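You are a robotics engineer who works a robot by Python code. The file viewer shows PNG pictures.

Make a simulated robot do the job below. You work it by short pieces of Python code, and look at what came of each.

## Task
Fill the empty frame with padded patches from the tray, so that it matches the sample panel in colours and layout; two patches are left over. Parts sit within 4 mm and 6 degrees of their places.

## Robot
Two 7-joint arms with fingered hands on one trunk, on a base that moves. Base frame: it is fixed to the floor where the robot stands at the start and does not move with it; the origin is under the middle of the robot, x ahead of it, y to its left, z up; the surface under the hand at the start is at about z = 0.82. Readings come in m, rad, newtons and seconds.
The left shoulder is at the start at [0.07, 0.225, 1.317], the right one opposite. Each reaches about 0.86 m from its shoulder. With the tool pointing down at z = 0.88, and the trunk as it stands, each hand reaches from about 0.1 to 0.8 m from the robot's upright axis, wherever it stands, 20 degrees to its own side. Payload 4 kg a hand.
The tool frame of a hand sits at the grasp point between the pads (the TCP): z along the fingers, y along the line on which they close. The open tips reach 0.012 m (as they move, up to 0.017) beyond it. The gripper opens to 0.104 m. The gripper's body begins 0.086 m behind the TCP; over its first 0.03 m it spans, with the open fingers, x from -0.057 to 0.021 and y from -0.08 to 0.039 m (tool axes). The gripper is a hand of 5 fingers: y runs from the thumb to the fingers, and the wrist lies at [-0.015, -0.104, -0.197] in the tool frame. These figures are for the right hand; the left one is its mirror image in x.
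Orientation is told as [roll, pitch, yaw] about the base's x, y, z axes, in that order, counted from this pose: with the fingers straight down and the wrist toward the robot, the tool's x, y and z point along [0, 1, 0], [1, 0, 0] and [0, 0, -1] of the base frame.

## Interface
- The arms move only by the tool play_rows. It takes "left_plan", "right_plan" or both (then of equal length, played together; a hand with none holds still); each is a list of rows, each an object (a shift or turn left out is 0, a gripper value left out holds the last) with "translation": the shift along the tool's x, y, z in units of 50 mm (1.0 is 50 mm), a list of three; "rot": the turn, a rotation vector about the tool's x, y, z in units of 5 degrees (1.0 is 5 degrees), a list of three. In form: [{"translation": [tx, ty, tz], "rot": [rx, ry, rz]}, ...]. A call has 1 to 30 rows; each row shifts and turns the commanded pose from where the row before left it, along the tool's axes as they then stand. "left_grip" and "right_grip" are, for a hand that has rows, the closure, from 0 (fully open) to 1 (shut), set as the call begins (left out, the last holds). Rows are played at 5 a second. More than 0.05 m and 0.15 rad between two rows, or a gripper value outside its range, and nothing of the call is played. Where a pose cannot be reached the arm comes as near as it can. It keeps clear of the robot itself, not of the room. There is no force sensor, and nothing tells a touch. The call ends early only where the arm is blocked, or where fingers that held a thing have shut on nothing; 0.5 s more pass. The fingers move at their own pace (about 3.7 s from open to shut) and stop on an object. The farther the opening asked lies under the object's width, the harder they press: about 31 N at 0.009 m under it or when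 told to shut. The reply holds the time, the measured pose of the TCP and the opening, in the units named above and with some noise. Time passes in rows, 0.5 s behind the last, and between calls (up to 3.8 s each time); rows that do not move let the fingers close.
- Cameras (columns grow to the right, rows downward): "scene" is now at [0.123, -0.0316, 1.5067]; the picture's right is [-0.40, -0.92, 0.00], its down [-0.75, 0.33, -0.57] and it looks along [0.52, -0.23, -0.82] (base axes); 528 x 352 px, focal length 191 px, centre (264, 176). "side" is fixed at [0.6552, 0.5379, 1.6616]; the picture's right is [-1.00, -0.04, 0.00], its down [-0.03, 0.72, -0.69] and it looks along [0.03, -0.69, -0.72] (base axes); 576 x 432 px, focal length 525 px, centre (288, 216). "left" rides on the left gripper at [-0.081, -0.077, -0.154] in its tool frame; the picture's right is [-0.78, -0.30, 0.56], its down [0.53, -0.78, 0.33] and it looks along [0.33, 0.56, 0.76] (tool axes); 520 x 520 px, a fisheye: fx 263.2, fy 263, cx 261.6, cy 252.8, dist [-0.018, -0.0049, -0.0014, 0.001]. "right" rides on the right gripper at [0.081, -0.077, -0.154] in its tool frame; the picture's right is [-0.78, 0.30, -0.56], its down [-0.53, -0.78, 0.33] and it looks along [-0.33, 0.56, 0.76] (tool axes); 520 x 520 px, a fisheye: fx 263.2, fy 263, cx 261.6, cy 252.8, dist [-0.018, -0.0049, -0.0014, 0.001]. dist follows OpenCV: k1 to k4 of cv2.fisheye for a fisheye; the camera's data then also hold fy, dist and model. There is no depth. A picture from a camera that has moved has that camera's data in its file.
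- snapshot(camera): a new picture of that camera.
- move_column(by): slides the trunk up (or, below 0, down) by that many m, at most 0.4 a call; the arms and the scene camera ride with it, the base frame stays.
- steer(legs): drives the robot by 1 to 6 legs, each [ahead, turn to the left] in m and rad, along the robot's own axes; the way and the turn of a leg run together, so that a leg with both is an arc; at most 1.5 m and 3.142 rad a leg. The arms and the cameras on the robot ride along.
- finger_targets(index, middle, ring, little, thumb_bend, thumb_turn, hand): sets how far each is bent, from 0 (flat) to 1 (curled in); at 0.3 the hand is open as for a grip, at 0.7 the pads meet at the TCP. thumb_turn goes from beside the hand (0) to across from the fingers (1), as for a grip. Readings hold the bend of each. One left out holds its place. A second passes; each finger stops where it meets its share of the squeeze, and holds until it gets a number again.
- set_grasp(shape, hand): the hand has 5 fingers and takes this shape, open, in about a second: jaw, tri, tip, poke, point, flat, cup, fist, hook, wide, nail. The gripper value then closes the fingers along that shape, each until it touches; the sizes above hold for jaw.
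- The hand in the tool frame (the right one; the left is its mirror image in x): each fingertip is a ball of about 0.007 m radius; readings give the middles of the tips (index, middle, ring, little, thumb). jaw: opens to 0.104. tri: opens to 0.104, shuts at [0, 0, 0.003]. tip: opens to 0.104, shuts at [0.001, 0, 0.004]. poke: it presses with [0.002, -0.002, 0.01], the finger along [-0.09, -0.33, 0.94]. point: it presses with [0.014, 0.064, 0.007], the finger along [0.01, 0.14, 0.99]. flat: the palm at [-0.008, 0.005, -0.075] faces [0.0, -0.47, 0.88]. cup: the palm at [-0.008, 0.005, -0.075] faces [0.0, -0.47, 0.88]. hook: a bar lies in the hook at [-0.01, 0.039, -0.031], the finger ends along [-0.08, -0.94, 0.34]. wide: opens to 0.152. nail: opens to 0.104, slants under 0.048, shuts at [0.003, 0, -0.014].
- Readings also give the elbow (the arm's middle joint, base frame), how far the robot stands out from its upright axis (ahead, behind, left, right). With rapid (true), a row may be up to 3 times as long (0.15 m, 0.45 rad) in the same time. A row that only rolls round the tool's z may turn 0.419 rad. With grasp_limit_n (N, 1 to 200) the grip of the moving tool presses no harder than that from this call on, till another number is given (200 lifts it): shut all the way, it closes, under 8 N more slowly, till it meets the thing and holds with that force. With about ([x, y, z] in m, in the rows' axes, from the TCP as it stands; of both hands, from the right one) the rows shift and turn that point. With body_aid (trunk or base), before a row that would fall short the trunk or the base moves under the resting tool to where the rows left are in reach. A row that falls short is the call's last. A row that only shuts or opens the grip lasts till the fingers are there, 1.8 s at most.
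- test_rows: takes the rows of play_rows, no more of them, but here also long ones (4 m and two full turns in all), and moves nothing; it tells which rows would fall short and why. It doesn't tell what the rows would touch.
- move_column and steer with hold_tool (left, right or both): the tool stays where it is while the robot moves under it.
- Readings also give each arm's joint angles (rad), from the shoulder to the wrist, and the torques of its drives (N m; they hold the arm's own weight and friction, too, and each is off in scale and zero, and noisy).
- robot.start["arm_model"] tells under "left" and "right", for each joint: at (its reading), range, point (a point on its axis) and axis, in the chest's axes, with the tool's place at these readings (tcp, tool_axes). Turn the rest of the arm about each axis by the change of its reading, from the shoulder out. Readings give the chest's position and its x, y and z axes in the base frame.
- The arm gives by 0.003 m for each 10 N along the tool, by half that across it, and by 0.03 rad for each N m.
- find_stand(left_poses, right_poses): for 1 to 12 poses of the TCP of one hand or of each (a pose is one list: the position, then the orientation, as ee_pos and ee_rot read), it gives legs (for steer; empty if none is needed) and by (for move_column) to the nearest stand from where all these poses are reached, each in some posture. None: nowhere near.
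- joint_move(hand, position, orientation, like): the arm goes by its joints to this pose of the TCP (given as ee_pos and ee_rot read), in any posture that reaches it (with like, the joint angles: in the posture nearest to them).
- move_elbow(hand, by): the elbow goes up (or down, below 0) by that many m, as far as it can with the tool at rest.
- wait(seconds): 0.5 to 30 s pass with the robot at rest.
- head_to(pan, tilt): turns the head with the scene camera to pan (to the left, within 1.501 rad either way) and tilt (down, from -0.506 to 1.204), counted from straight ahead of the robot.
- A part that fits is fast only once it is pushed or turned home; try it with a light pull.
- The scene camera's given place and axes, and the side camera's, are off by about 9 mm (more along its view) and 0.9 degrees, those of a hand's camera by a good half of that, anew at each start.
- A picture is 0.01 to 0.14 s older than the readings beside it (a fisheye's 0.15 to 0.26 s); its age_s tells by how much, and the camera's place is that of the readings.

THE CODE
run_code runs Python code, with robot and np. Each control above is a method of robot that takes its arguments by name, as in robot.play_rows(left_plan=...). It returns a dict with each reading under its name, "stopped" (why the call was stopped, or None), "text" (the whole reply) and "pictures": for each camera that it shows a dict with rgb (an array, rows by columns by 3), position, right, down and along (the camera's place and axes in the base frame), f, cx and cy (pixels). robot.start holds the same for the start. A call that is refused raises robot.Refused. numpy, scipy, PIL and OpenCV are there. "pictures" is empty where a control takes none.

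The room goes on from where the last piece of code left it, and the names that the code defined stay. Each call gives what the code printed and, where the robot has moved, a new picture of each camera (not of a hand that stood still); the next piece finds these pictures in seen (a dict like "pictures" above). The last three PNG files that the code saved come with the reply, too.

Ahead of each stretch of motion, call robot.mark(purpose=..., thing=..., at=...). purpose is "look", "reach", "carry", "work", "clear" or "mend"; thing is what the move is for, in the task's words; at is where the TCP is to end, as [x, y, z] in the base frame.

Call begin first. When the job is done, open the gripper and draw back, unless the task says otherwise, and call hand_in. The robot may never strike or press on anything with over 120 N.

Request:
begin()

```text
The code runs in /workdir/runs/start0.
time_s: 0.0
left_ee_pos: [0.486, 0.1205, 1.1494]
left_ee_rot: [0.0, -0.001, 0.0]
left_finger_gap: 0.1036
left_shape: jaw
left_bend: [0.3, 0.3, 0.3, 0.3, 0.3, 0.97]
left_fingertips: [[-0.0055, 0.0579, 0.0043], [0.0109, 0.059, 0.0038], [0.0282, 0.06, -0.0002], [0.0437, 0.0571, -0.0186], [-0.0009, -0.059, 0.0024]]
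left_joint angles: [1.121, 0.635, -0.955, 2.204, 0.785, -1.864, 1.169]
left_joint torques: [12.2, 0.46, 5.96, 1.1, -0.77, 0.4, 0.02]
left_elbow: [0.3238, 0.4076, 1.2085]
right_ee_pos: [0.4879, -0.3708, 1.0816]
right_ee_rot: [0.0, 0.0, 0.001]
right_finger_gap: 0.1039
right_shape: jaw
right_bend: [0.3, 0.3, 0.3, 0.3, 0.3, 0.97]
right_fingertips: [[0.0053, 0.0576, 0.0026], [-0.0105, 0.0593, 0.0035], [-0.0279, 0.0582, -0.0001], [-0.0434, 0.0572, -0.0196], [-0.0004, -0.059, 0.0028]]
right_joint angles: [-0.456, 2.15, -0.002, 2.096, 1.014, -0.459, 1.239]
right_joint torques: [9.43, 9.24, 6.28, -2.03, -0.22, 0.35, -0.02]
right_elbow: [0.1662, -0.4993, 1.4715]
trunk travel left (down, up): [-0.812, 0.128]
robot x, y, heading: [-0.0005, 0.0016, 0.001]
stands out: [0.564, 0.27, 0.484, 0.581]
chest position: [0.001, 0.0002, 1.3168]
chest axes: [[1.0, 0.0, -0.0002], [0.0, 1.0, 0.0001], [0.0002, -0.0001, 1.0]]
head pan, tilt: [-0.408, 0.962]
at 0 s; pictures: scene, right, left, side
```

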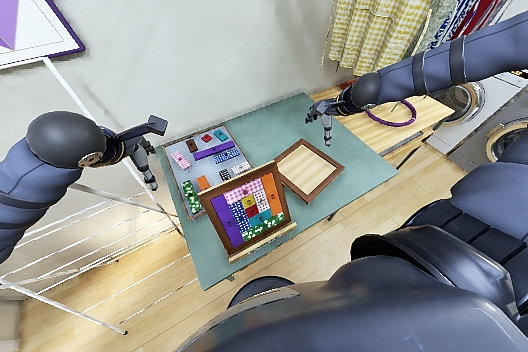

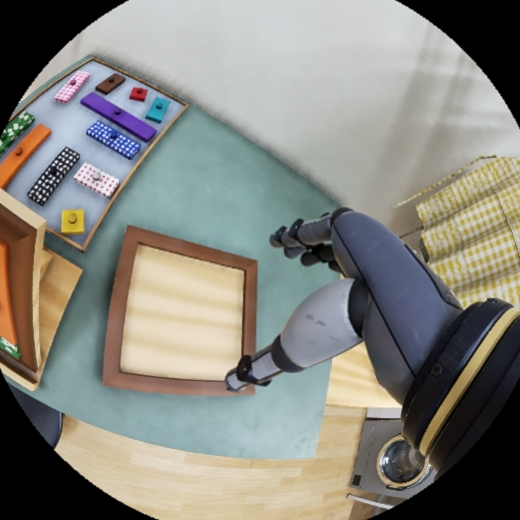

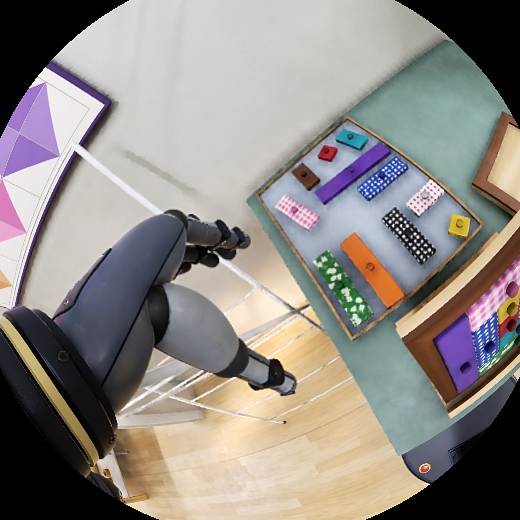

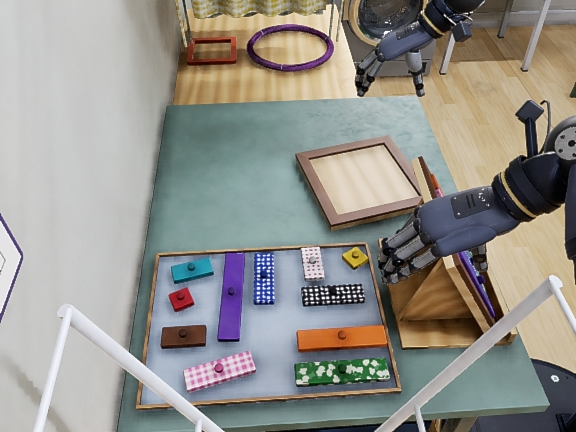

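```python
from PIL import Image
import cv2, json
st=robot.start
print(st.keys())
for k,p in st['pictures'].items():
    print(k,{a:(b if a!='rgb' else b.shape) for a,b in p.items()})
def up(p,box,s,name):
    im=Image.fromarray(p['rgb'] if isinstance(p,dict) else p).crop(box)
    im=im.resize((im.width*s,im.height*s),Image.BICUBIC); im.save(name)
P0=st['pictures']
up(P0['scene'],(150,110,360,280),6,'a.png')
up(P0['side'],(120,120,530,420),3,'b.png')
print(st['arm_model'])
```

```text
dict_keys(['stopped', 'text', 'time_s', 'left_ee_pos', 'left_ee_rot', 'left_finger_gap', 'left_shape', 'left_bend', 'left_fingertips', 'left_joint angles', 'left_joint torques', 'left_elbow', 'right_ee_pos', 'right_ee_rot', 'right_finger_gap', 'right_shape', 'right_bend', 'right_fingertips', 'right_joint angles', 'right_joint torques', 'right_elbow', 'trunk travel left (down, up)', 'robot x, y, heading', 'stands out', 'chest position', 'chest axes', 'head pan, tilt', 'pictures', 'arm_model'])
scene {'position': array([ 0.123 , -0.0316,  1.5067]), 'right': array([-0.3973, -0.9177,  0.    ]), 'down': array([-0.7529,  0.3259, -0.5717]), 'along': array([ 0.5247, -0.2271, -0.8205]), 'f': 191.0, 'cx': 264.0, 'cy': 176.0, 'age_s': 0.079, 'rgb': (352, 528, 3)}
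right {'position': array([ 0.4103, -0.2888,  1.2354]), 'right': array([ 0.2961, -0.7762,  0.5567]), 'down': array([-0.7773, -0.5345, -0.3318]), 'along': array([ 0.5551, -0.3345, -0.7616]), 'f': 263.2, 'cx': 261.6, 'cy': 252.8, 'fy': 263.0, 'dist': array([-0.018 , -0.0049, -0.0014,  0.001 ]), 'model': 'fisheye', 'age_s': 0.237, 'rgb': (520, 520, 3)}
left {'position': array([0.4091, 0.0398, 1.3046]), 'right': array([-0.2955, -0.7758, -0.5575]), 'down': array([-0.7765,  0.535 , -0.3329]), 'along': array([ 0.5566,  0.3345, -0.7605]), 'f': 263.2, 'cx': 261.6, 'cy': 252.8, 'fy': 263.0, 'dist': array([-0.018 , -0.0049, -0.0014,  0.001 ]), 'model': 'fisheye', 'age_s': 0.174, 'rgb': (520, 520, 3)}
side {'position': array([0.6552, 0.5379, 1.6616]), 'right': array([-0.9991, -0.0429,  0.    ]), 'down': array([-0.0309,  0.7204, -0.6928]), 'along': array([ 0.0297, -0.6922, -0.7211]), 'f': 524.6, 'cx': 288.0, 'cy': 216.0, 'age_s': 0.094, 'rgb': (432, 576, 3)}
{'left': {'at': [1.1198, 0.63495, -0.95539, 2.204, 0.78592, -1.86401, 1.16867], 'range': [[-1.15192, 2.96706], [-0.40143, 2.56563], [-2.56563, 2.56563], [0.03491, 2.51327], [-2.86234, 2.86234], [-2.00713, 2.00713], [-3.00197, 3.00197]], 'point': [[0.0698, 0.1551, 0.0001], [0.0698, 0.2251, 0.0001], [0.1415, 0.2838, -0.0347], [0.3227, 0.4077, -0.1096], [0.3549, 0.3221, -0.0663], [0.3814, 0.1364, 0.0299], [0.4145, 0.1364, -0.014]], 'axis': [[0.0, -1.0, 0.0001], [0.4357, 0.0001, 0.9001], [-0.7247, -0.5931, 0.3509], [-0.0476, -0.4649, -0.8841], [-0.1254, 0.8809, -0.4564], [-0.7348, -0.3916, -0.5539], [-0.6019, 0.0, 0.7986]], 'slides': [False, False, False, False, False, False, False], 'tcp': [0.4858, 0.1214, -0.1673], 'tool_axes': [[-0.0002, 1.0, -0.0001], [1.0, 0.0002, 0.0001], [0.0001, -0.0001, -1.0]]}, 'right': {'at': [-0.4564, 2.15077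, -0.00209, 2.09614, 1.01473, -0.45867, 1.23918], 'range': [[-1.15192, 2.96706], [-0.40143, 2.56563], [-2.56563, 2.56563], [0.03491, 2.51327], [-2.86234, 2.86234], [-2.00713, 2.00713], [-3.00197, 3.00197]], 'point': [[0.0698, -0.1549, 0.0001], [0.0698, -0.2249, 0.0001], [0.0937, -0.3077, 0.0488], [0.1674, -0.5009, 0.1536], [0.2455, -0.4739, 0.0953], [0.3836, -0.3857, -0.0374], [0.4167, -0.3857, -0.0813]], 'axis': [[0.0, -1.0, 0.0001], [-0.8977, 0.0, 0.4405], [0.2414, -0.8364, 0.492], [0.3704, 0.5481, 0.75], [0.6549, 0.4185, -0.6292], [0.755, -0.3258, 0.5691], [0.6019, -0.0001, -0.7985]], 'slides': [False, False, False, False, False, False, False], 'tcp': [0.4881, -0.3707, -0.2346], 'tool_axes': [[0.0002, 1.0, 0.0], [1.0, -0.0002, 0.0002], [0.0002, 0.0, -1.0]]}}
at 0 s; pictures: a.png, b.png
```

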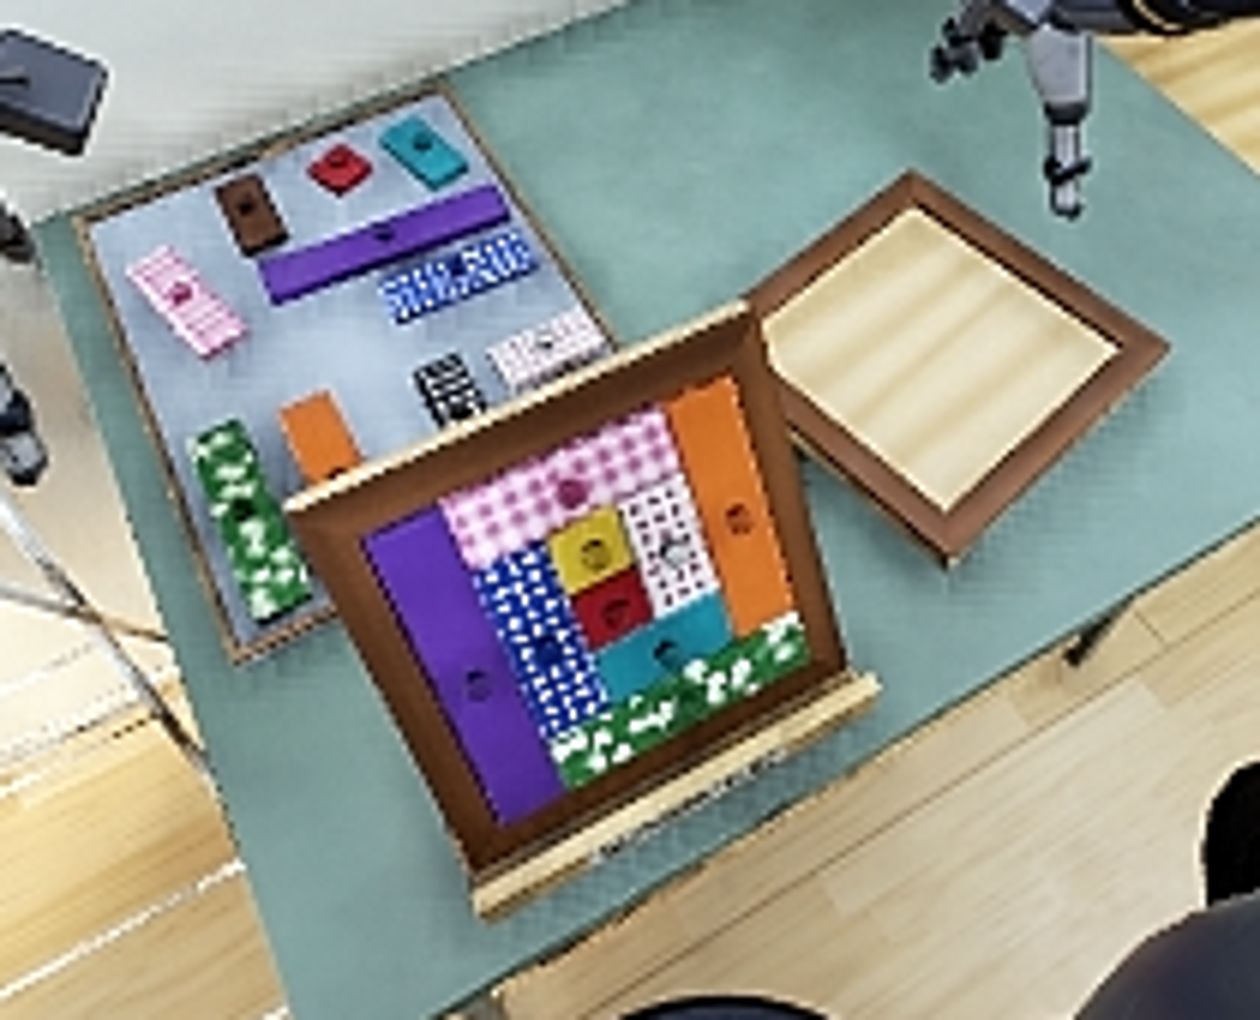

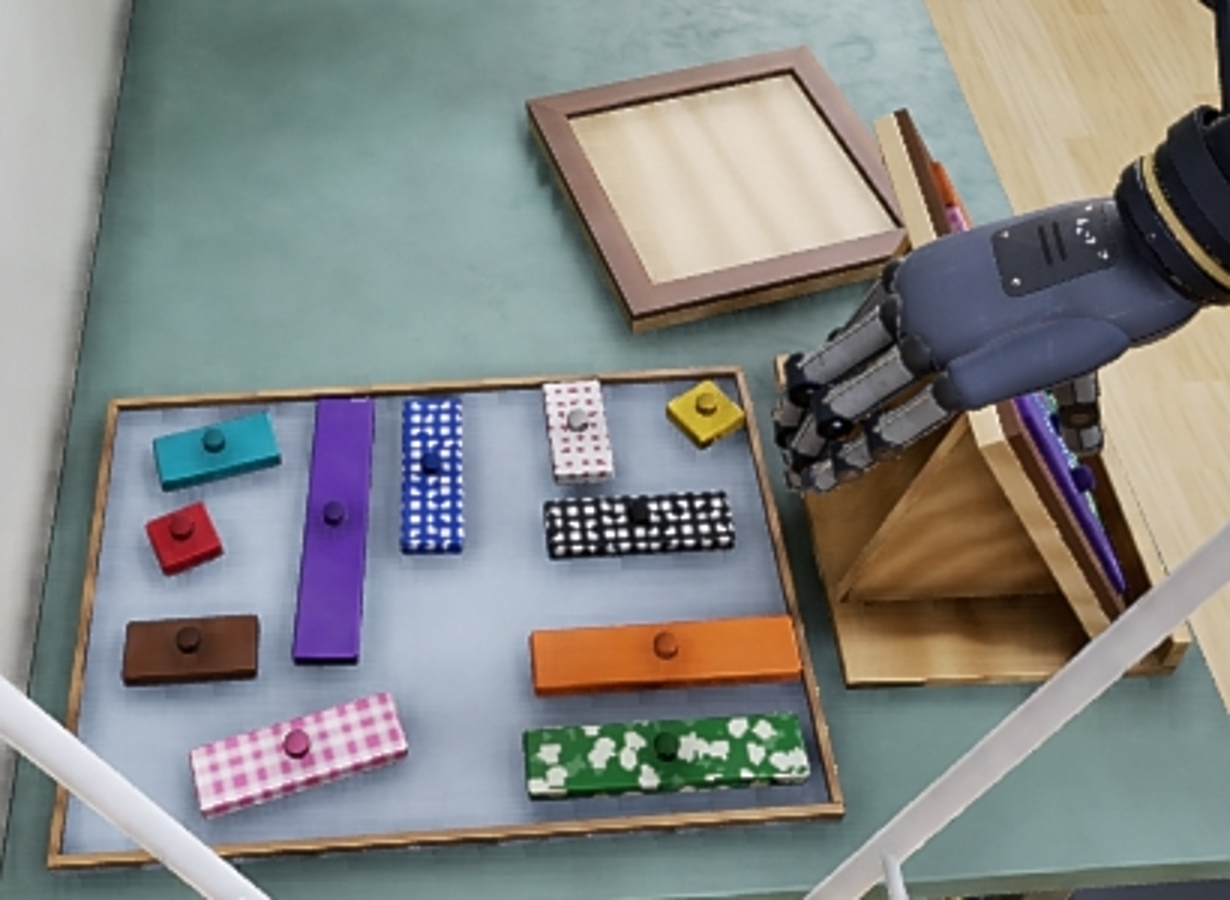

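```python
r=robot.snapshot(camera='side'); print(r.keys()); print(r['text'])
def avg(cam,n=6):
    ps=[robot.snapshot(camera=cam)['pictures'][cam] for _ in range(n)]
    p=dict(ps[-1]); p['rgbf']=np.mean([q['rgb'].astype(np.float32) for q in ps],0); p['rgb']=p['rgbf'].round().astype(np.uint8)
    for k in ['position','right','down','along']:
        p[k]=np.mean([q[k] for q in ps],0)
    return p
A0={c:avg(c,8) for c in ['side','scene','left','right']}
for c in A0: print(c,A0[c]['position'],A0[c]['along'])
up(A0['left'],(240,100,520,360),5,'a.png')
up(A0['right'],(0,40,280,410),4,'b.png')
up(A0['side'],(130,235,410,415),5,'c.png')
```

```text
dict_keys(['stopped', 'text', 'taken', 'pictures'])
taken
side [0.6552 0.5379 1.6616] [ 0.0297 -0.6922 -0.7211]
scene [ 0.123  -0.0316  1.5067] [ 0.5247 -0.2271 -0.8205]
left [0.4091 0.0398 1.3046] [ 0.5566  0.3345 -0.7605]
right [ 0.4103 -0.2888  1.2354] [ 0.5551 -0.3345 -0.7616]
at 0 s; pictures: a.png, b.png, c.png
```

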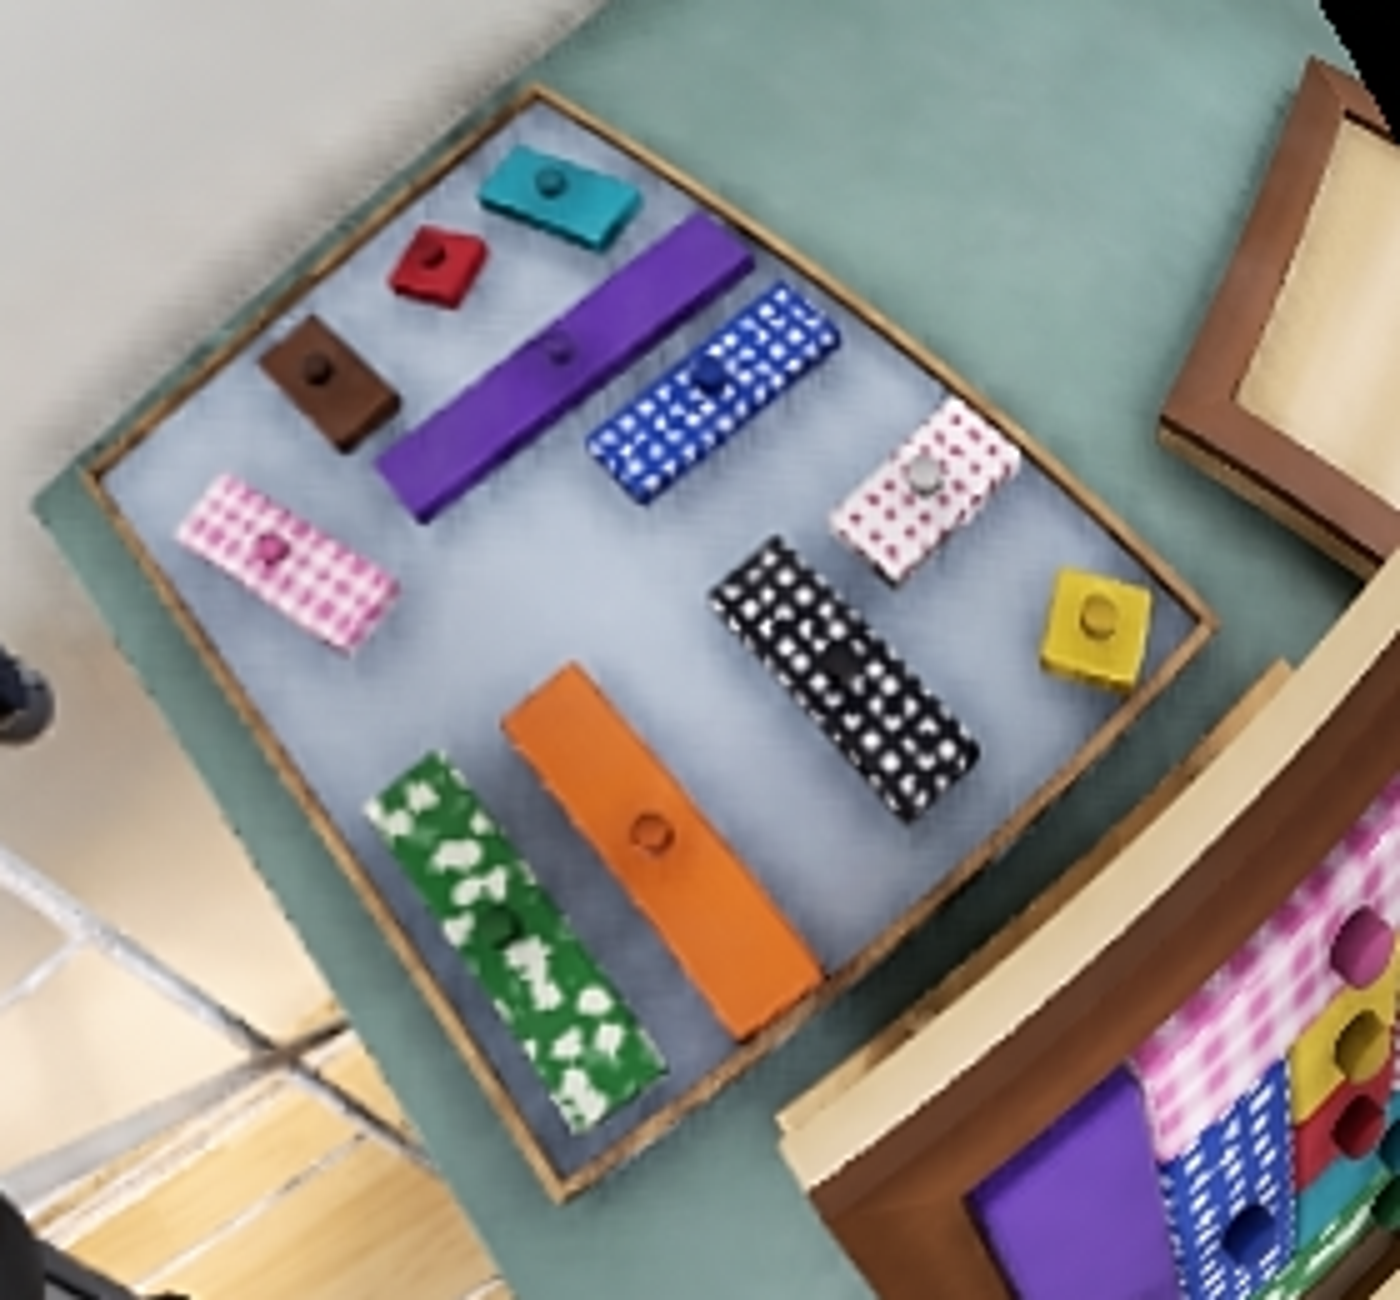

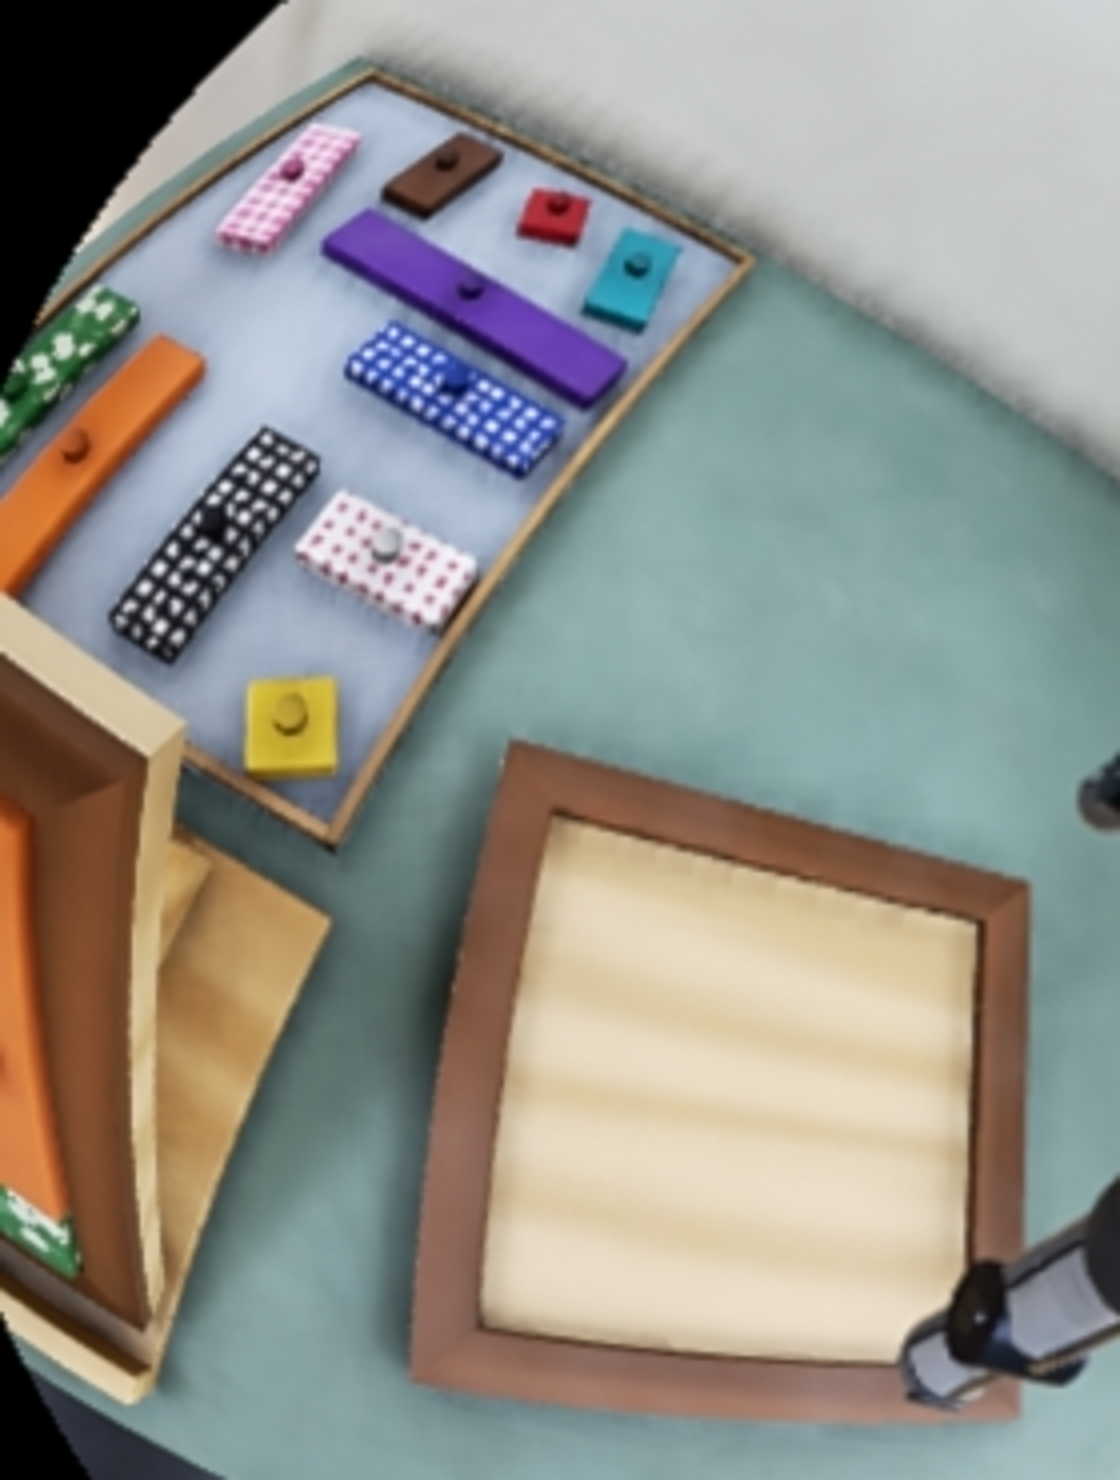

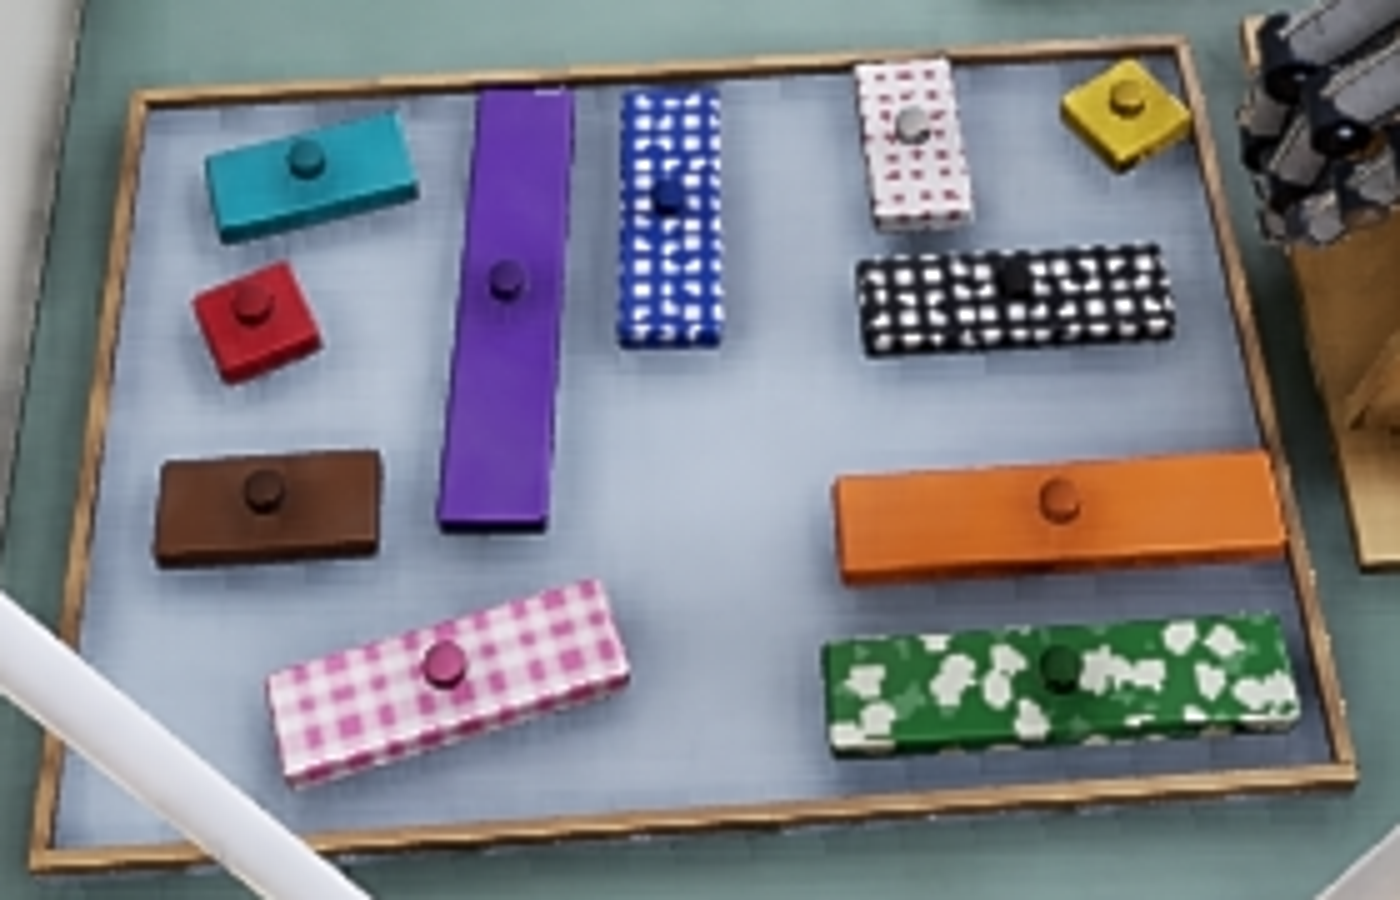

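```python
from scipy.spatial.transform import Rotation as Rot
from scipy.optimize import least_squares
np.set_printoptions(precision=4,suppress=True,linewidth=160)
def camRT(p):
    R=np.array([p['right'],p['down'],p['along']],float).T
    U,_,Vt=np.linalg.svd(R); return U@Vt,np.array(p['position'],float)
class Cam:
    def __init__(s,p,d=None):
        s.p=p; R,t=camRT(p)
        if d is not None:
            t=t+R@d[:3]; R=R@Rot.from_rotvec(d[3:6]).as_matrix()
        s.R,s.t=R,t; s.fx=p['f']; s.fy=p.get('fy',p['f']); s.cx=p['cx']; s.cy=p['cy']; s.k=p.get('dist',None)
        s.off=0.5 if s.k is not None else 0.0   # continuous coords: pixel corner at 0
    def proj(s,X):
        X=np.atleast_2d(X); c=(X-s.t)@s.R
        if s.k is None: a=c[:,:2]/c[:,2:3]
        else:
            r=np.hypot(c[:,0],c[:,1]); th=np.arctan2(r,c[:,2]); k=s.k
            td=th*(1+k[0]*th**2+k[1]*th**4+k[2]*th**6+k[3]*th**8)
            a=c[:,:2]*(td/np.maximum(r,1e-12))[:,None]
        return np.c_[a[:,0]*s.fx+s.cx+s.off,a[:,1]*s.fy+s.cy+s.off]
    def ray(s,uv):
        uv=np.atleast_2d(np.array(uv,float)); a=np.c_[(uv[:,0]-s.cx-s.off)/s.fx,(uv[:,1]-s.cy-s.off)/s.fy]
        if s.k is None: d=np.c_[a,np.ones(len(a))]
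        else:
            td=np.hypot(*a.T); th=td.copy(); k=s.k
            for _ in range(20): th=td/(1+k[0]*th**2+k[1]*th**4+k[2]*th**6+k[3]*th**8)
            d=np.c_[a*(np.sin(th)/np.maximum(td,1e-12))[:,None],np.cos(th)]
        d=d@s.R.T; return d/np.linalg.norm(d,axis=1)[:,None]
    def onz(s,uv,z):
        d=s.ray(uv); return s.t+d*((z-s.t[2])/d[:,2])[:,None]
obs=[]
def add(cam,box,s,d):
    for k,v in d.items(): obs.append((cam,k,np.array(box)+np.array(v)/s))
add('side',(130,235),5,dict(teal=(307,154),red=(252,299),brown=(264,487),pink=(444,661),purple=(507,276),blue=(668,192),white=(912,120),yellow=(1127,95),orange=(1059,496),green=(1061,664),Tfr=(132,92),Tnr=(1187,37),Tnl=(1357,768),Tfl=(29,855)))
add('left',(240,100),5,dict(teal=(550,180),red=(430,250),brown=(316,367),pink=(270,547),purple=(556,345),blue=(710,372),white=(925,473),yellow=(1098,613),orange=(651,833),green=(498,926),Tfr=(533,84),Tnr=(1220,625),Tnl=(563,1203),Tfl=(80,470),Ofl=(1160,415),Ofr=(1311,57),Ifl=(1233,402),Ifr=(1345,110)))
add('right',(0,40),4,dict(teal=(638,260),red=(559,200),brown=(447,156),pink=(291,164),purple=(470,284),blue=(455,376),white=(386,540),yellow=(289,709),orange=(74,440),Tfr=(755,260),Tnr=(333,843),Tfl=(372,68),Ofl=(513,740),Ofr=(1029,884),Onr=(1021,1417),Onl=(412,1381),Ifl=(553,809),Ifr=(983,921),Inl=(477,1329)))
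add('side',(120,120),3,dict(Ofr=(526,102),Onr=(806,45),Ofl=(634,318),Ifr=(566,116),Inr=(793,67),Ifl=(652,284),Inl=(905,227)))
add('scene',(150,110),6,dict(Ofr=(910,169),Onr=(1171,346),Onl=(948,556),Ifr=(912,205),Inr=(1122,348),Inl=(946,514),teal=(423,141),red=(339,158),brown=(249,205),pink=(181,292),purple=(385,233),white=(547,340),Tfr=(447,82),Tfl=(73,218),Tnl=(237,662)))
names=sorted({o[1] for o in obs}); cams=['side','scene','left','right']
def tri(cs,uvs):
    A=np.zeros((3,3));b=np.zeros(3)
    for c,uv in zip(cs,uvs):
        d=c.ray(uv)[0];M=np.eye(3)-np.outer(d,d);A+=M;b+=M@c.t
    return np.linalg.solve(A,b)
C={c:Cam(A0[c]) for c in cams}
X0=np.array([tri([C[o[0]] for o in obs if o[1]==n],[o[2] for o in obs if o[1]==n]) for n in names])
sig={'side':(0.006,0.009),'scene':(0.006,0.009),'left':(0.003,0.005),'right':(0.003,0.005)}
def res(x):
    D=x[:24].reshape(4,6);X=x[24:-3].reshape(-1,3);zk,zt,zf=x[-3:]
    Cc={c:Cam(A0[c],D[i]) for i,c in enumerate(cams)}
    r=[(Cc[c].proj(X[names.index(n)])[0]-uv)/0.4 for c,n,uv in obs]
    for i,c in enumerate(cams): r+= [D[i,:3]/sig[c][0],D[i,3:]/sig[c][1]]
    r.append([(X[i,2]-(zt if n[0]=='T' else zf if n[0] in 'OI' else zk))/0.0003 for i,n in enumerate(names)])
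    return np.concatenate(r)
sol=least_squares(res,np.r_[np.zeros(24),X0.ravel(),0.84,0.83,0.84])
D=sol.x[:24].reshape(4,6);X=sol.x[24:-3].reshape(-1,3)
print(D,sol.x[-3:],np.sqrt(np.mean(sol.fun[:2*len(obs)]**2))*0.4)
cov=np.linalg.inv(sol.jac.T@sol.jac); sd=np.sqrt(np.diag(cov))
for i,n in enumerate(names): print(n,X0[i],X[i],sd[24+3*i:27+3*i])
PT=dict(zip(names,X)); DC=dict(zip(cams,D))
for a,b in [('Ifl','Ifr'),('Ifr','Inr'),('Inr','Inl'),('Inl','Ifl'),('Ofl','Ofr'),('Ofr','Onr'),('Onr','Onl'),('Onl','Ofl')]:
    v=PT[b]-PT[a];print(a,b,np.linalg.norm(v),np.degrees(np.arctan2(v[1],v[0])))
```

```text
[[ 0.0083 -0.0017 -0.0038 -0.0009 -0.0062 -0.0029]
 [-0.0026 -0.0015 -0.0155 -0.0057 -0.0155  0.0008]
 [ 0.0061 -0.0029  0.0046  0.0008  0.0077  0.0086]
 [-0.0014 -0.0027 -0.0019  0.0038  0.0072 -0.004 ]] [0.8512 0.8376 0.8457] 0.2293746599881449
Ifl [ 0.5821 -0.2553  0.8423] [ 0.58   -0.2549  0.8457] [0.0025 0.0026 0.0038]
Ifr [ 0.6501 -0.4495  0.8389] [ 0.6474 -0.4415  0.8456] [0.003  0.0036 0.0038]
Inl [ 0.3899 -0.3272  0.8449] [ 0.3912 -0.3224  0.8457] [0.0023 0.0029 0.0038]
Inr [ 0.4592 -0.5235  0.8392] [ 0.4598 -0.5113  0.8457] [0.0027 0.0041 0.0039]
Ofl [ 0.5971 -0.224   0.8405] [ 0.5946 -0.2238  0.8455] [0.0026 0.0025 0.0038]
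Ofr [ 0.6829 -0.4652  0.8402] [ 0.6798 -0.4572  0.8457] [0.0032 0.0037 0.0038]
Onl [ 0.3596 -0.3104  0.8622] [ 0.3622 -0.3084  0.8457] [0.0024 0.0028 0.0038]
Onr [ 0.4445 -0.5493  0.8423] [ 0.4465 -0.5427  0.8457] [0.0026 0.0042 0.0039]
Tfl [0.9149 0.182  0.8372] [0.9141 0.1853 0.8378] [0.0041 0.003  0.0038]
Tfr [ 0.956  -0.1416  0.8325] [ 0.952  -0.1359  0.8375] [0.0043 0.0028 0.0038]
Tnl [0.4823 0.1296 0.8285] [0.4799 0.1341 0.8376] [0.0022 0.0025 0.0038]
Tnr [ 0.5203 -0.1862  0.8329] [ 0.5186 -0.1863  0.8375] [0.0023 0.0024 0.0038]
blue [ 0.7299 -0.0816  0.8494] [ 0.7269 -0.0838  0.8512] [0.003  0.0024 0.0037]
brown [0.862  0.0489 0.8469] [0.8596 0.0531 0.8511] [0.0037 0.0026 0.0037]
green [0.581  0.1141 0.8578] [0.5789 0.1084 0.8512] [0.0025 0.0024 0.0037]
orange [0.5802 0.0467 0.8493] [0.5781 0.0435 0.8512] [0.0024 0.0023 0.0037]
pink [0.788  0.1131 0.8484] [0.7863 0.1169 0.8512] [0.0034 0.0026 0.0037]
purple [ 0.7874 -0.0456  0.8459] [ 0.7844 -0.0413  0.8511] [0.0033 0.0025 0.0037]
red [ 0.8819 -0.0308  0.8475] [ 0.8791 -0.0264  0.8512] [0.0038 0.0026 0.0037]
teal [ 0.8737 -0.1004  0.8477] [ 0.8708 -0.0956  0.8513] [0.0038 0.0026 0.0037]
white [ 0.6346 -0.1288  0.846 ] [ 0.6327 -0.1239  0.8512] [0.0026 0.0023 0.0037]
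yellow [ 0.549  -0.1408  0.8479] [ 0.5471 -0.1417  0.8512] [0.0023 0.0023 0.0037]
Ifl Ifr 0.19838426452106386 -70.15284494470549
Ifr Inr 0.20013308073416988 -159.60713380472768
Inr Inl 0.2009721848294949 109.96223339879839
Inl Ifl 0.2005288147715429 19.65246725288506
Ofl Ofr 0.2484344601999611 -69.94789727992854
Ofr Onr 0.24845169722712082 -159.87315197652913
Onr Onl 0.2490189890120923 109.80062863977219
Onl Ofl 0.2473587153053001 19.992328190014998
at 0 s; pictures: none, as the robot has not moved
```

```python
C={c:Cam(A0[c],DC[c]) for c in cams}
def rect(cam,ctr,z,half,res=0.0005,yaw=0,img=None):
    # picture: up = +x (rotated by yaw), left = +y
    hx,hy=(half,half) if np.isscalar(half) else half
    nx,ny=int(round(2*hx/res)),int(round(2*hy/res))
    a=hx-(np.arange(nx)+.5)*res; b=hy-(np.arange(ny)+.5)*res
    Aa,Bb=np.meshgrid(a,b,indexing='ij'); c,s=np.cos(yaw),np.sin(yaw)
    P=np.c_[(ctr[0]+c*Aa-s*Bb).ravel(),(ctr[1]+s*Aa+c*Bb).ravel(),np.full(Aa.size,z)]
    uv=(cam.proj(P)-0.5).astype(np.float32).reshape(nx,ny,2)
    im=cam.p.get('rgbf',cam.p['rgb'].astype(np.float32)) if img is None else img
    return np.clip(cv2.remap(im,uv[...,0],uv[...,1],cv2.INTER_CUBIC),0,255).astype(np.uint8)
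ims=[rect(C[c],(0.72,0.0),0.839,(0.26,0.2),0.0005) for c in ['side','left']]
Image.fromarray(np.hstack(ims)).save('a.png')
up(A0['side'],(320,320,370,350),20,'b.png')
up(A0['left'],(470,270,520,380),10,'c.png')
```

```text
at 0 s; pictures: a.png, b.png, c.png
```

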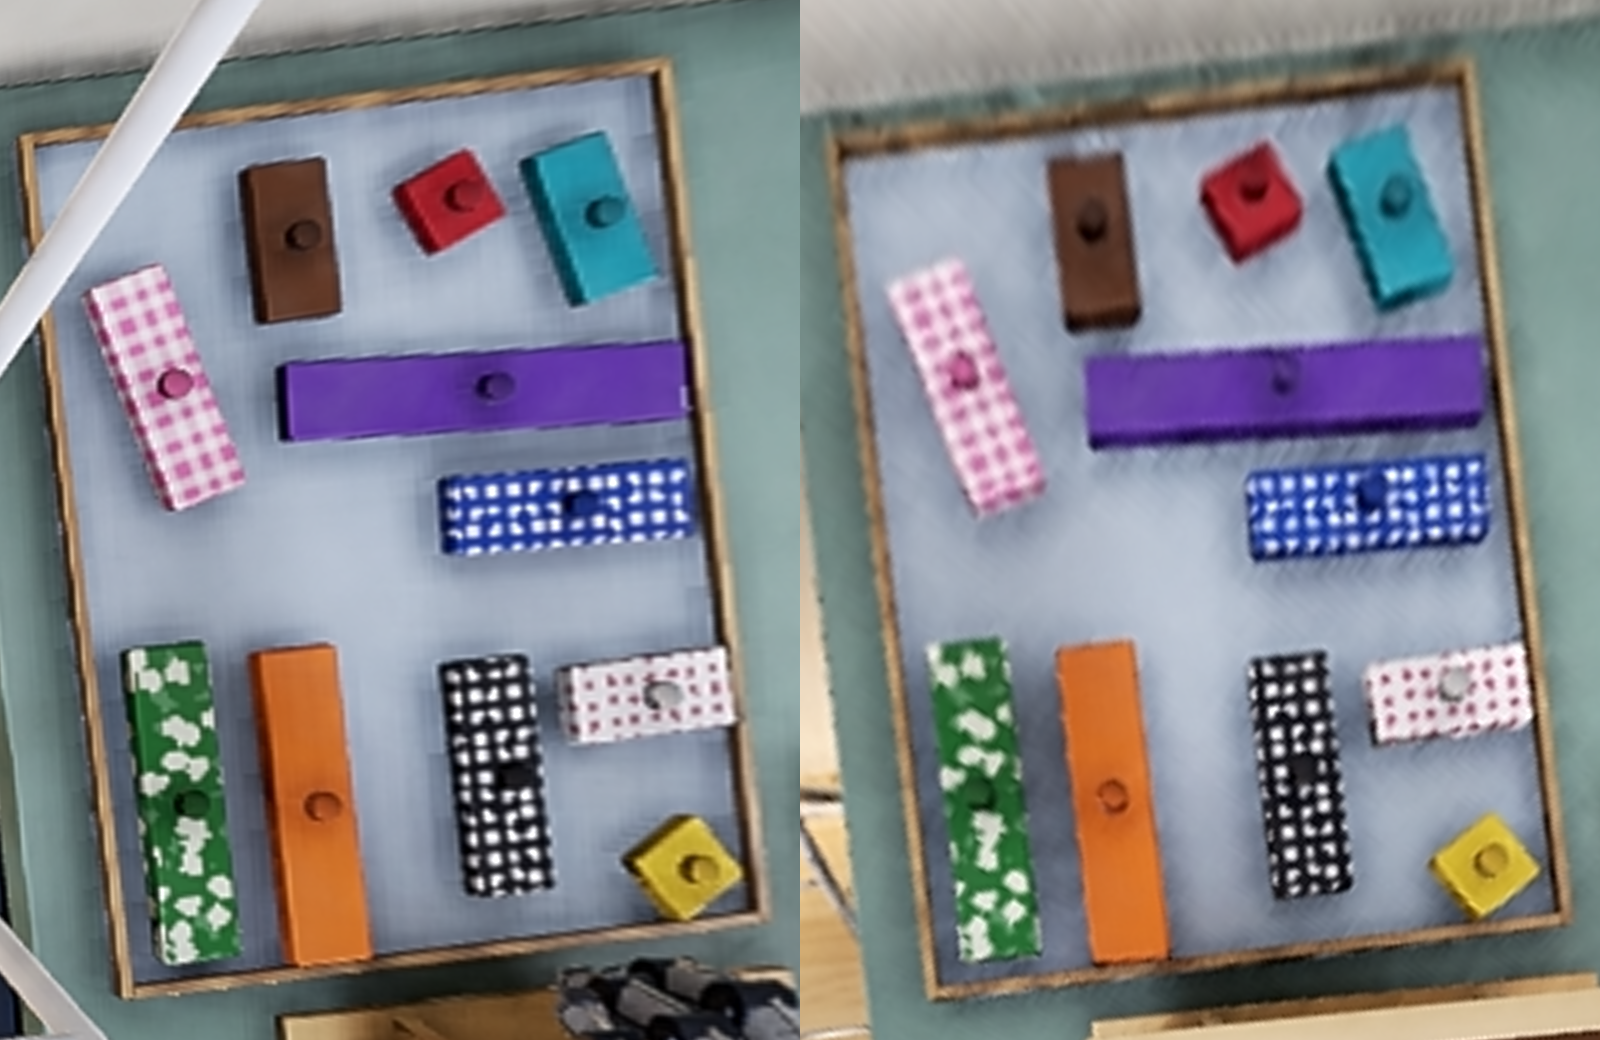

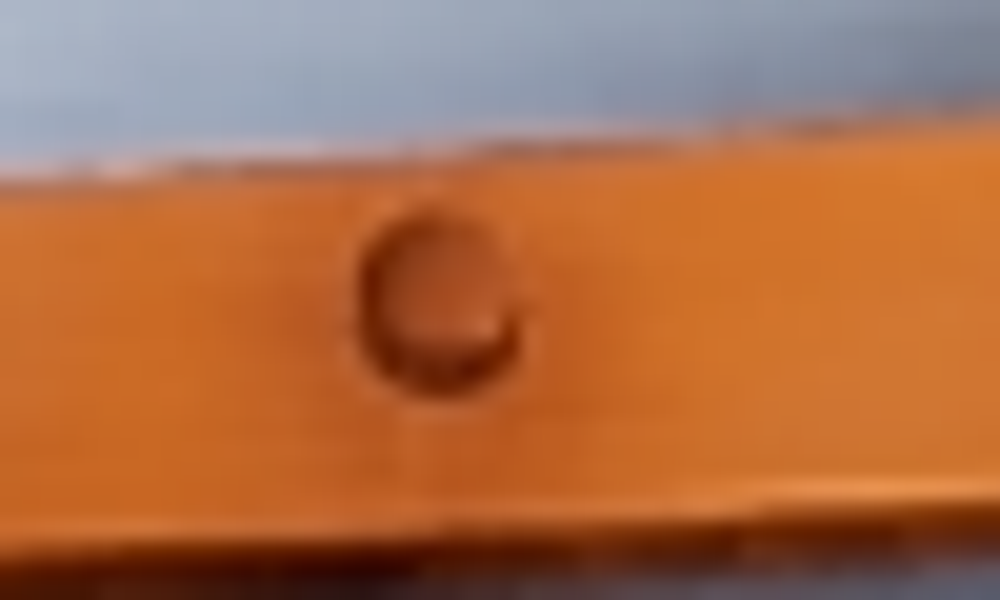

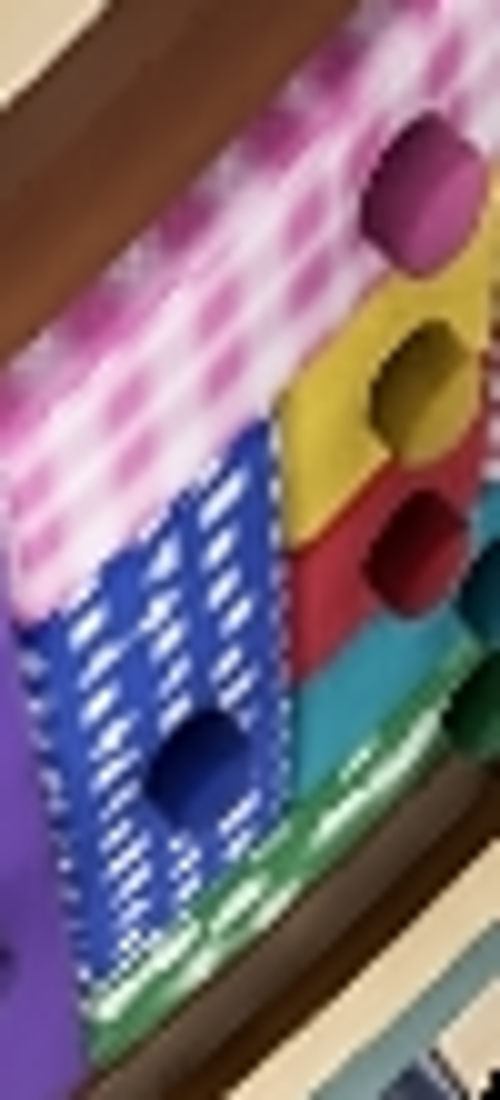

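```python
from scipy.spatial import ConvexHull
from scipy.ndimage import gaussian_filter
def T2(c,b,s,p): return (C[c],np.array(b)+np.array(p)/s)
def tr(*a): return tri([x[0] for x in a],[x[1] for x in a])
L_=('left',(240,100),5);R_=('right',(0,40),4);S_=('side',(120,120),3);H_=('scene',(150,110),6)
print('easel top right back',tr(T2(*R_,(184,722)),T2(*S_,(877,120)),T2(*H_,(745,298))))
print('easel top left back',tr(T2(*L_,(778,1117)),T2(*H_,(285,500))))
print('easel base far right',tr(T2(*L_,(1283,660)),T2(*R_,(329,917)),T2(*S_,(778,356))))
print('ledge right',tr(T2(*R_,(140,1400)),T2(*H_,(880,685))))
print('table',C['side'].onz([(418,97),(549,406),(167,105),(119,428)],0.825),C['scene'].onz([(204,291),(400,172)],0.825))
print('rack',C['side'].ray([(65,310),(553,282)]))
def Rz(a): c,s=np.cos(a),np.sin(a); return np.array([[c,-s,0],[s,c,0],[0,0,1.]])
class ROI:
    def __init__(s,cam,pts,m=4,ss=2):
        uv=cam.proj(pts); H,W=cam.p['rgb'].shape[:2]
        s.x0,s.y0=np.maximum(np.floor(uv.min(0)-m-2),0).astype(int); s.x1,s.y1=np.minimum(np.ceil(uv.max(0)+m+2),[W,H]).astype(int)
        s.ss=ss; xs=s.x0+(np.arange((s.x1-s.x0)*ss)+.5)/ss; ys=s.y0+(np.arange((s.y1-s.y0)*ss)+.5)/ss
        U,V=np.meshgrid(xs,ys); s.shape=U.shape
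        s.rays=(cam.ray(np.c_[U.ravel(),V.ravel()])@cam.R).astype(np.float32); s.f=cam.fx
        im=cam.p.get('rgbf',cam.p['rgb'].astype(np.float32))
        s.img=im[s.y0:s.y1,s.x0:s.x1]
        mk=np.zeros(s.img.shape[:2],np.uint8); cv2.fillConvexPoly(mk,cv2.convexHull((uv-[s.x0,s.y0]-.5).round().astype(np.int32)),1)
        s.mask=cv2.dilate(mk,cv2.getStructuringElement(cv2.MORPH_ELLIPSE,(2*m+1,2*m+1)))>0
    def cov(s,cam,P):
        c=(P-cam.t)@cam.R; m=c.mean(0); m/=np.linalg.norm(m)
        e1=np.cross(m,[0.3,1,0.1]);e1/=np.linalg.norm(e1);e2=np.cross(m,e1)
        q=np.c_[c@e1,c@e2]/(c@m)[:,None]
        try: h=ConvexHull(q).vertices
        except Exception: return np.zeros(s.shape,np.float32)
        v=c[h]; n=np.cross(v,np.roll(v,-1,0)); n/=np.linalg.norm(n,axis=1)[:,None]
        d=(s.rays@n.T.astype(np.float32)).min(1)*s.f*s.ss
        return np.clip(0.5+d,0,1).reshape(s.shape)
    def down(s,a,sig):
        a=cv2.GaussianBlur(a,(0,0),sig*s.ss); return a.reshape(s.shape[0]//s.ss,s.ss,-1,s.ss).mean((1,3))
def patch_polys(ctr,R,L,W,T,kr,kh,camt):
    # ctr: middle of the top face; long axis = local x
    q=np.array([[1,1],[-1,1],[-1,-1],[1,-1]])*[L/2,W/2]
    top=np.c_[q,np.zeros(4)]@R.T+ctr; bot=top-R[:,2]*T; out=[]
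    for i,n in enumerate([R[:,1],-R[:,0],-R[:,1],R[:,0]]):
        j=(i+1)%4
        out.append(np.array([top[i],top[j],bot[j],bot[i]]) if n@(camt-top[i])>0 else None)
    out.append(top)
    a=np.arange(20)*np.pi/10; k0=np.c_[kr*np.cos(a),kr*np.sin(a),0*a]@R.T+ctr; k1=k0+R[:,2]*kh
    return out+[np.r_[k0,k1],k1]
def outline(ctr,R,L,W,T,n=8):
    q=np.array([[1,1],[-1,1],[-1,-1],[1,-1],[1,1]])*[L/2,W/2]
    e=np.concatenate([np.linspace(q[i],q[i+1],n) for i in range(4)])
    top=np.c_[e,np.zeros(len(e))]@R.T+ctr
    return np.r_[top,top-R[:,2]*T]
def synth_res(roi,cam,polys,sig=0.5,ret=False):
    cs=[roi.cov(cam,P) if P is not None else np.zeros(roi.shape,np.float32) for P in polys]
    ks,kt=cs[-2],cs[-1]; body=[c*(1-ks) for c in cs[:-2]]
    lay=body+[np.clip(ks-kt,0,1),kt]; lay.append(np.clip(1-sum(lay),0,1))
    B=np.stack([roi.down(l,sig)[roi.mask] for l in lay],1)
    yy,xx=np.nonzero(roi.mask); xx=(xx-xx.mean())/xx.std(); yy=(yy-yy.mean())/yy.std()
    B=np.c_[B,B[:,-1]*xx,B[:,-1]*yy,B[:,4]*xx,B[:,4]*yy]
    Y=roi.img[roi.mask]; mu=(B[:,4]@Y)/B[:,4].sum()*0.7
    co=np.linalg.solve(B.T@B+0.05*np.eye(B.shape[1]),B.T@(Y-mu)); fit=B@co+mu
    if ret:
        o=roi.img.copy(); o[roi.mask]=fit; return o
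    return (fit-Y).ravel()
NL=dict(teal=2,red=1,brown=2,pink=3,purple=5,blue=3,white=2,yellow=1,orange=4,green=4)
YAW=dict(teal=21,red=30,brown=5,pink=21,purple=93,blue=94,white=96,yellow=39,orange=7,green=7)
plain=['teal','red','brown','purple','yellow','orange']
rois={(n,c):ROI(C[c],outline(np.r_[PT[n][:2],0.842],Rz(np.radians(YAW[n])),NL[n]*.04,.04,.01),m=2) for n in plain for c in ['side','left','right'] if (n,c)!=('orange','right')}
def res(x):
    zt,T,kr,kh,gap,pitch=x[:6]/1000; r=[]
    for (n,c),roi in rois.items():
        i=plain.index(n); px,py,a=x[6+3*i:9+3*i]
        r.append(synth_res(roi,C[c],patch_polys(np.array([px/1000,py/1000,zt]),Rz(np.radians(a)),NL[n]*pitch-gap,pitch-gap,T,kr,kh,C[c].t)))
    return np.concatenate(r)
def gn(res,x0,h,it=8,verb=False):
    x=np.array(x0,float);h=np.broadcast_to(h,x.shape);r=res(x)
    for k in range(it):
        J=np.stack([(res(x+np.eye(len(x))[i]*h[i])-r)/h[i] for i in range(len(x))],1)
        H=J.T@J;dx=-np.linalg.solve(H+1e-6*np.diag(np.diag(H))+1e-9*np.eye(len(x)),J.T@r);best=None
        for st in (2,1,0.4):
            r2=res(x+st*dx)
            if r2@r2<r@r and (best is None or r2@r2<best[1]@best[1]): best=(st,r2)
        if best is None: break
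        x=x+best[0]*dx;r=best[1]
        if verb: print(k,np.sqrt(np.mean(r**2)))
    return x,np.sqrt(np.mean(r**2))
import time;t=time.time()
x0=np.r_[842,10,7.5,9,1,40,np.concatenate([[PT[n][0]*1000,PT[n][1]*1000,YAW[n]] for n in plain])]
x,e=gn(res,x0,0.1,8);print(e,time.time()-t);print(x[:6]);print(x[6:].reshape(-1,3))
```

```text
easel top right back [ 0.461  -0.2     1.0518]
easel top left back [0.4427 0.0476 1.0435]
easel base far right [ 0.4935 -0.201   0.8337]
ledge right [ 0.3014 -0.2226  0.8558]
table [[ 0.3436 -0.7502  0.825 ]
 [ 0.2382  0.1464  0.825 ]
 [ 1.0467 -0.6786  0.825 ]
 [ 0.9357  0.2164  0.825 ]] [[ 0.2332  0.1389  0.825 ]
 [ 0.3413 -0.7659  0.825 ]]
rack [[ 0.4126 -0.4914 -0.767 ]
 [-0.4195 -0.5548 -0.7185]]
14.686228975909213 9.256510734558105
[841.3495  10.6709   7.0933  10.9287   1.7798  39.9171]
[[ 871.9434  -95.7364   20.2916]
 [ 880.0813  -25.7622   29.9831]
 [ 860.1569   53.2739    6.7897]
 [ 785.3681  -41.4875   93.088 ]
 [ 546.3279 -142.624    38.4718]
 [ 577.6489   43.7883    6.7297]]
at 0 s; pictures: none, as the robot has not moved
```

```python
print('rack far top',tri([C['left'],C['scene'],C['side']],[(77,148),(47,60),(65,310)]))
up(A0['scene'],(0,0,528,352),3,'a.png')
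up(A0['left'],(100,260,520,520),3,'b.png')
up(A0['right'],(0,300,420,520),3,'c.png')
poses=[[0.88,-0.026,0.85,0,0,0.4],[0.786,0.117,0.85,0,0,0.9],[0.872,-0.096,0.85,0,0,0.9],[0.579,0.108,0.85,0,0,1.3],[0.546,-0.142,0.85,0,0,1.5],[0.52,-0.38,0.85,0,0,-0.5],[0.45,-0.43,0.85,0,0,0],[0.565,-0.45,0.85,0,0,1.55]]
r=robot.find_stand(right_poses=poses);print(r)
```

```text
rack far top [0.8504 0.2985 1.2796]
{'stopped': None, 'text': 'legs: [[0.0, -0.785], [0.1061, 0.0], [0.0, 1.833]]\nby: -0.2', 'legs': [[0.0, -0.785], [0.1061, 0.0], [0.0, 1.833]], 'by': -0.2, 'pictures': {}}
at 0 s; pictures: scene, side, a.png, b.png, c.png
```

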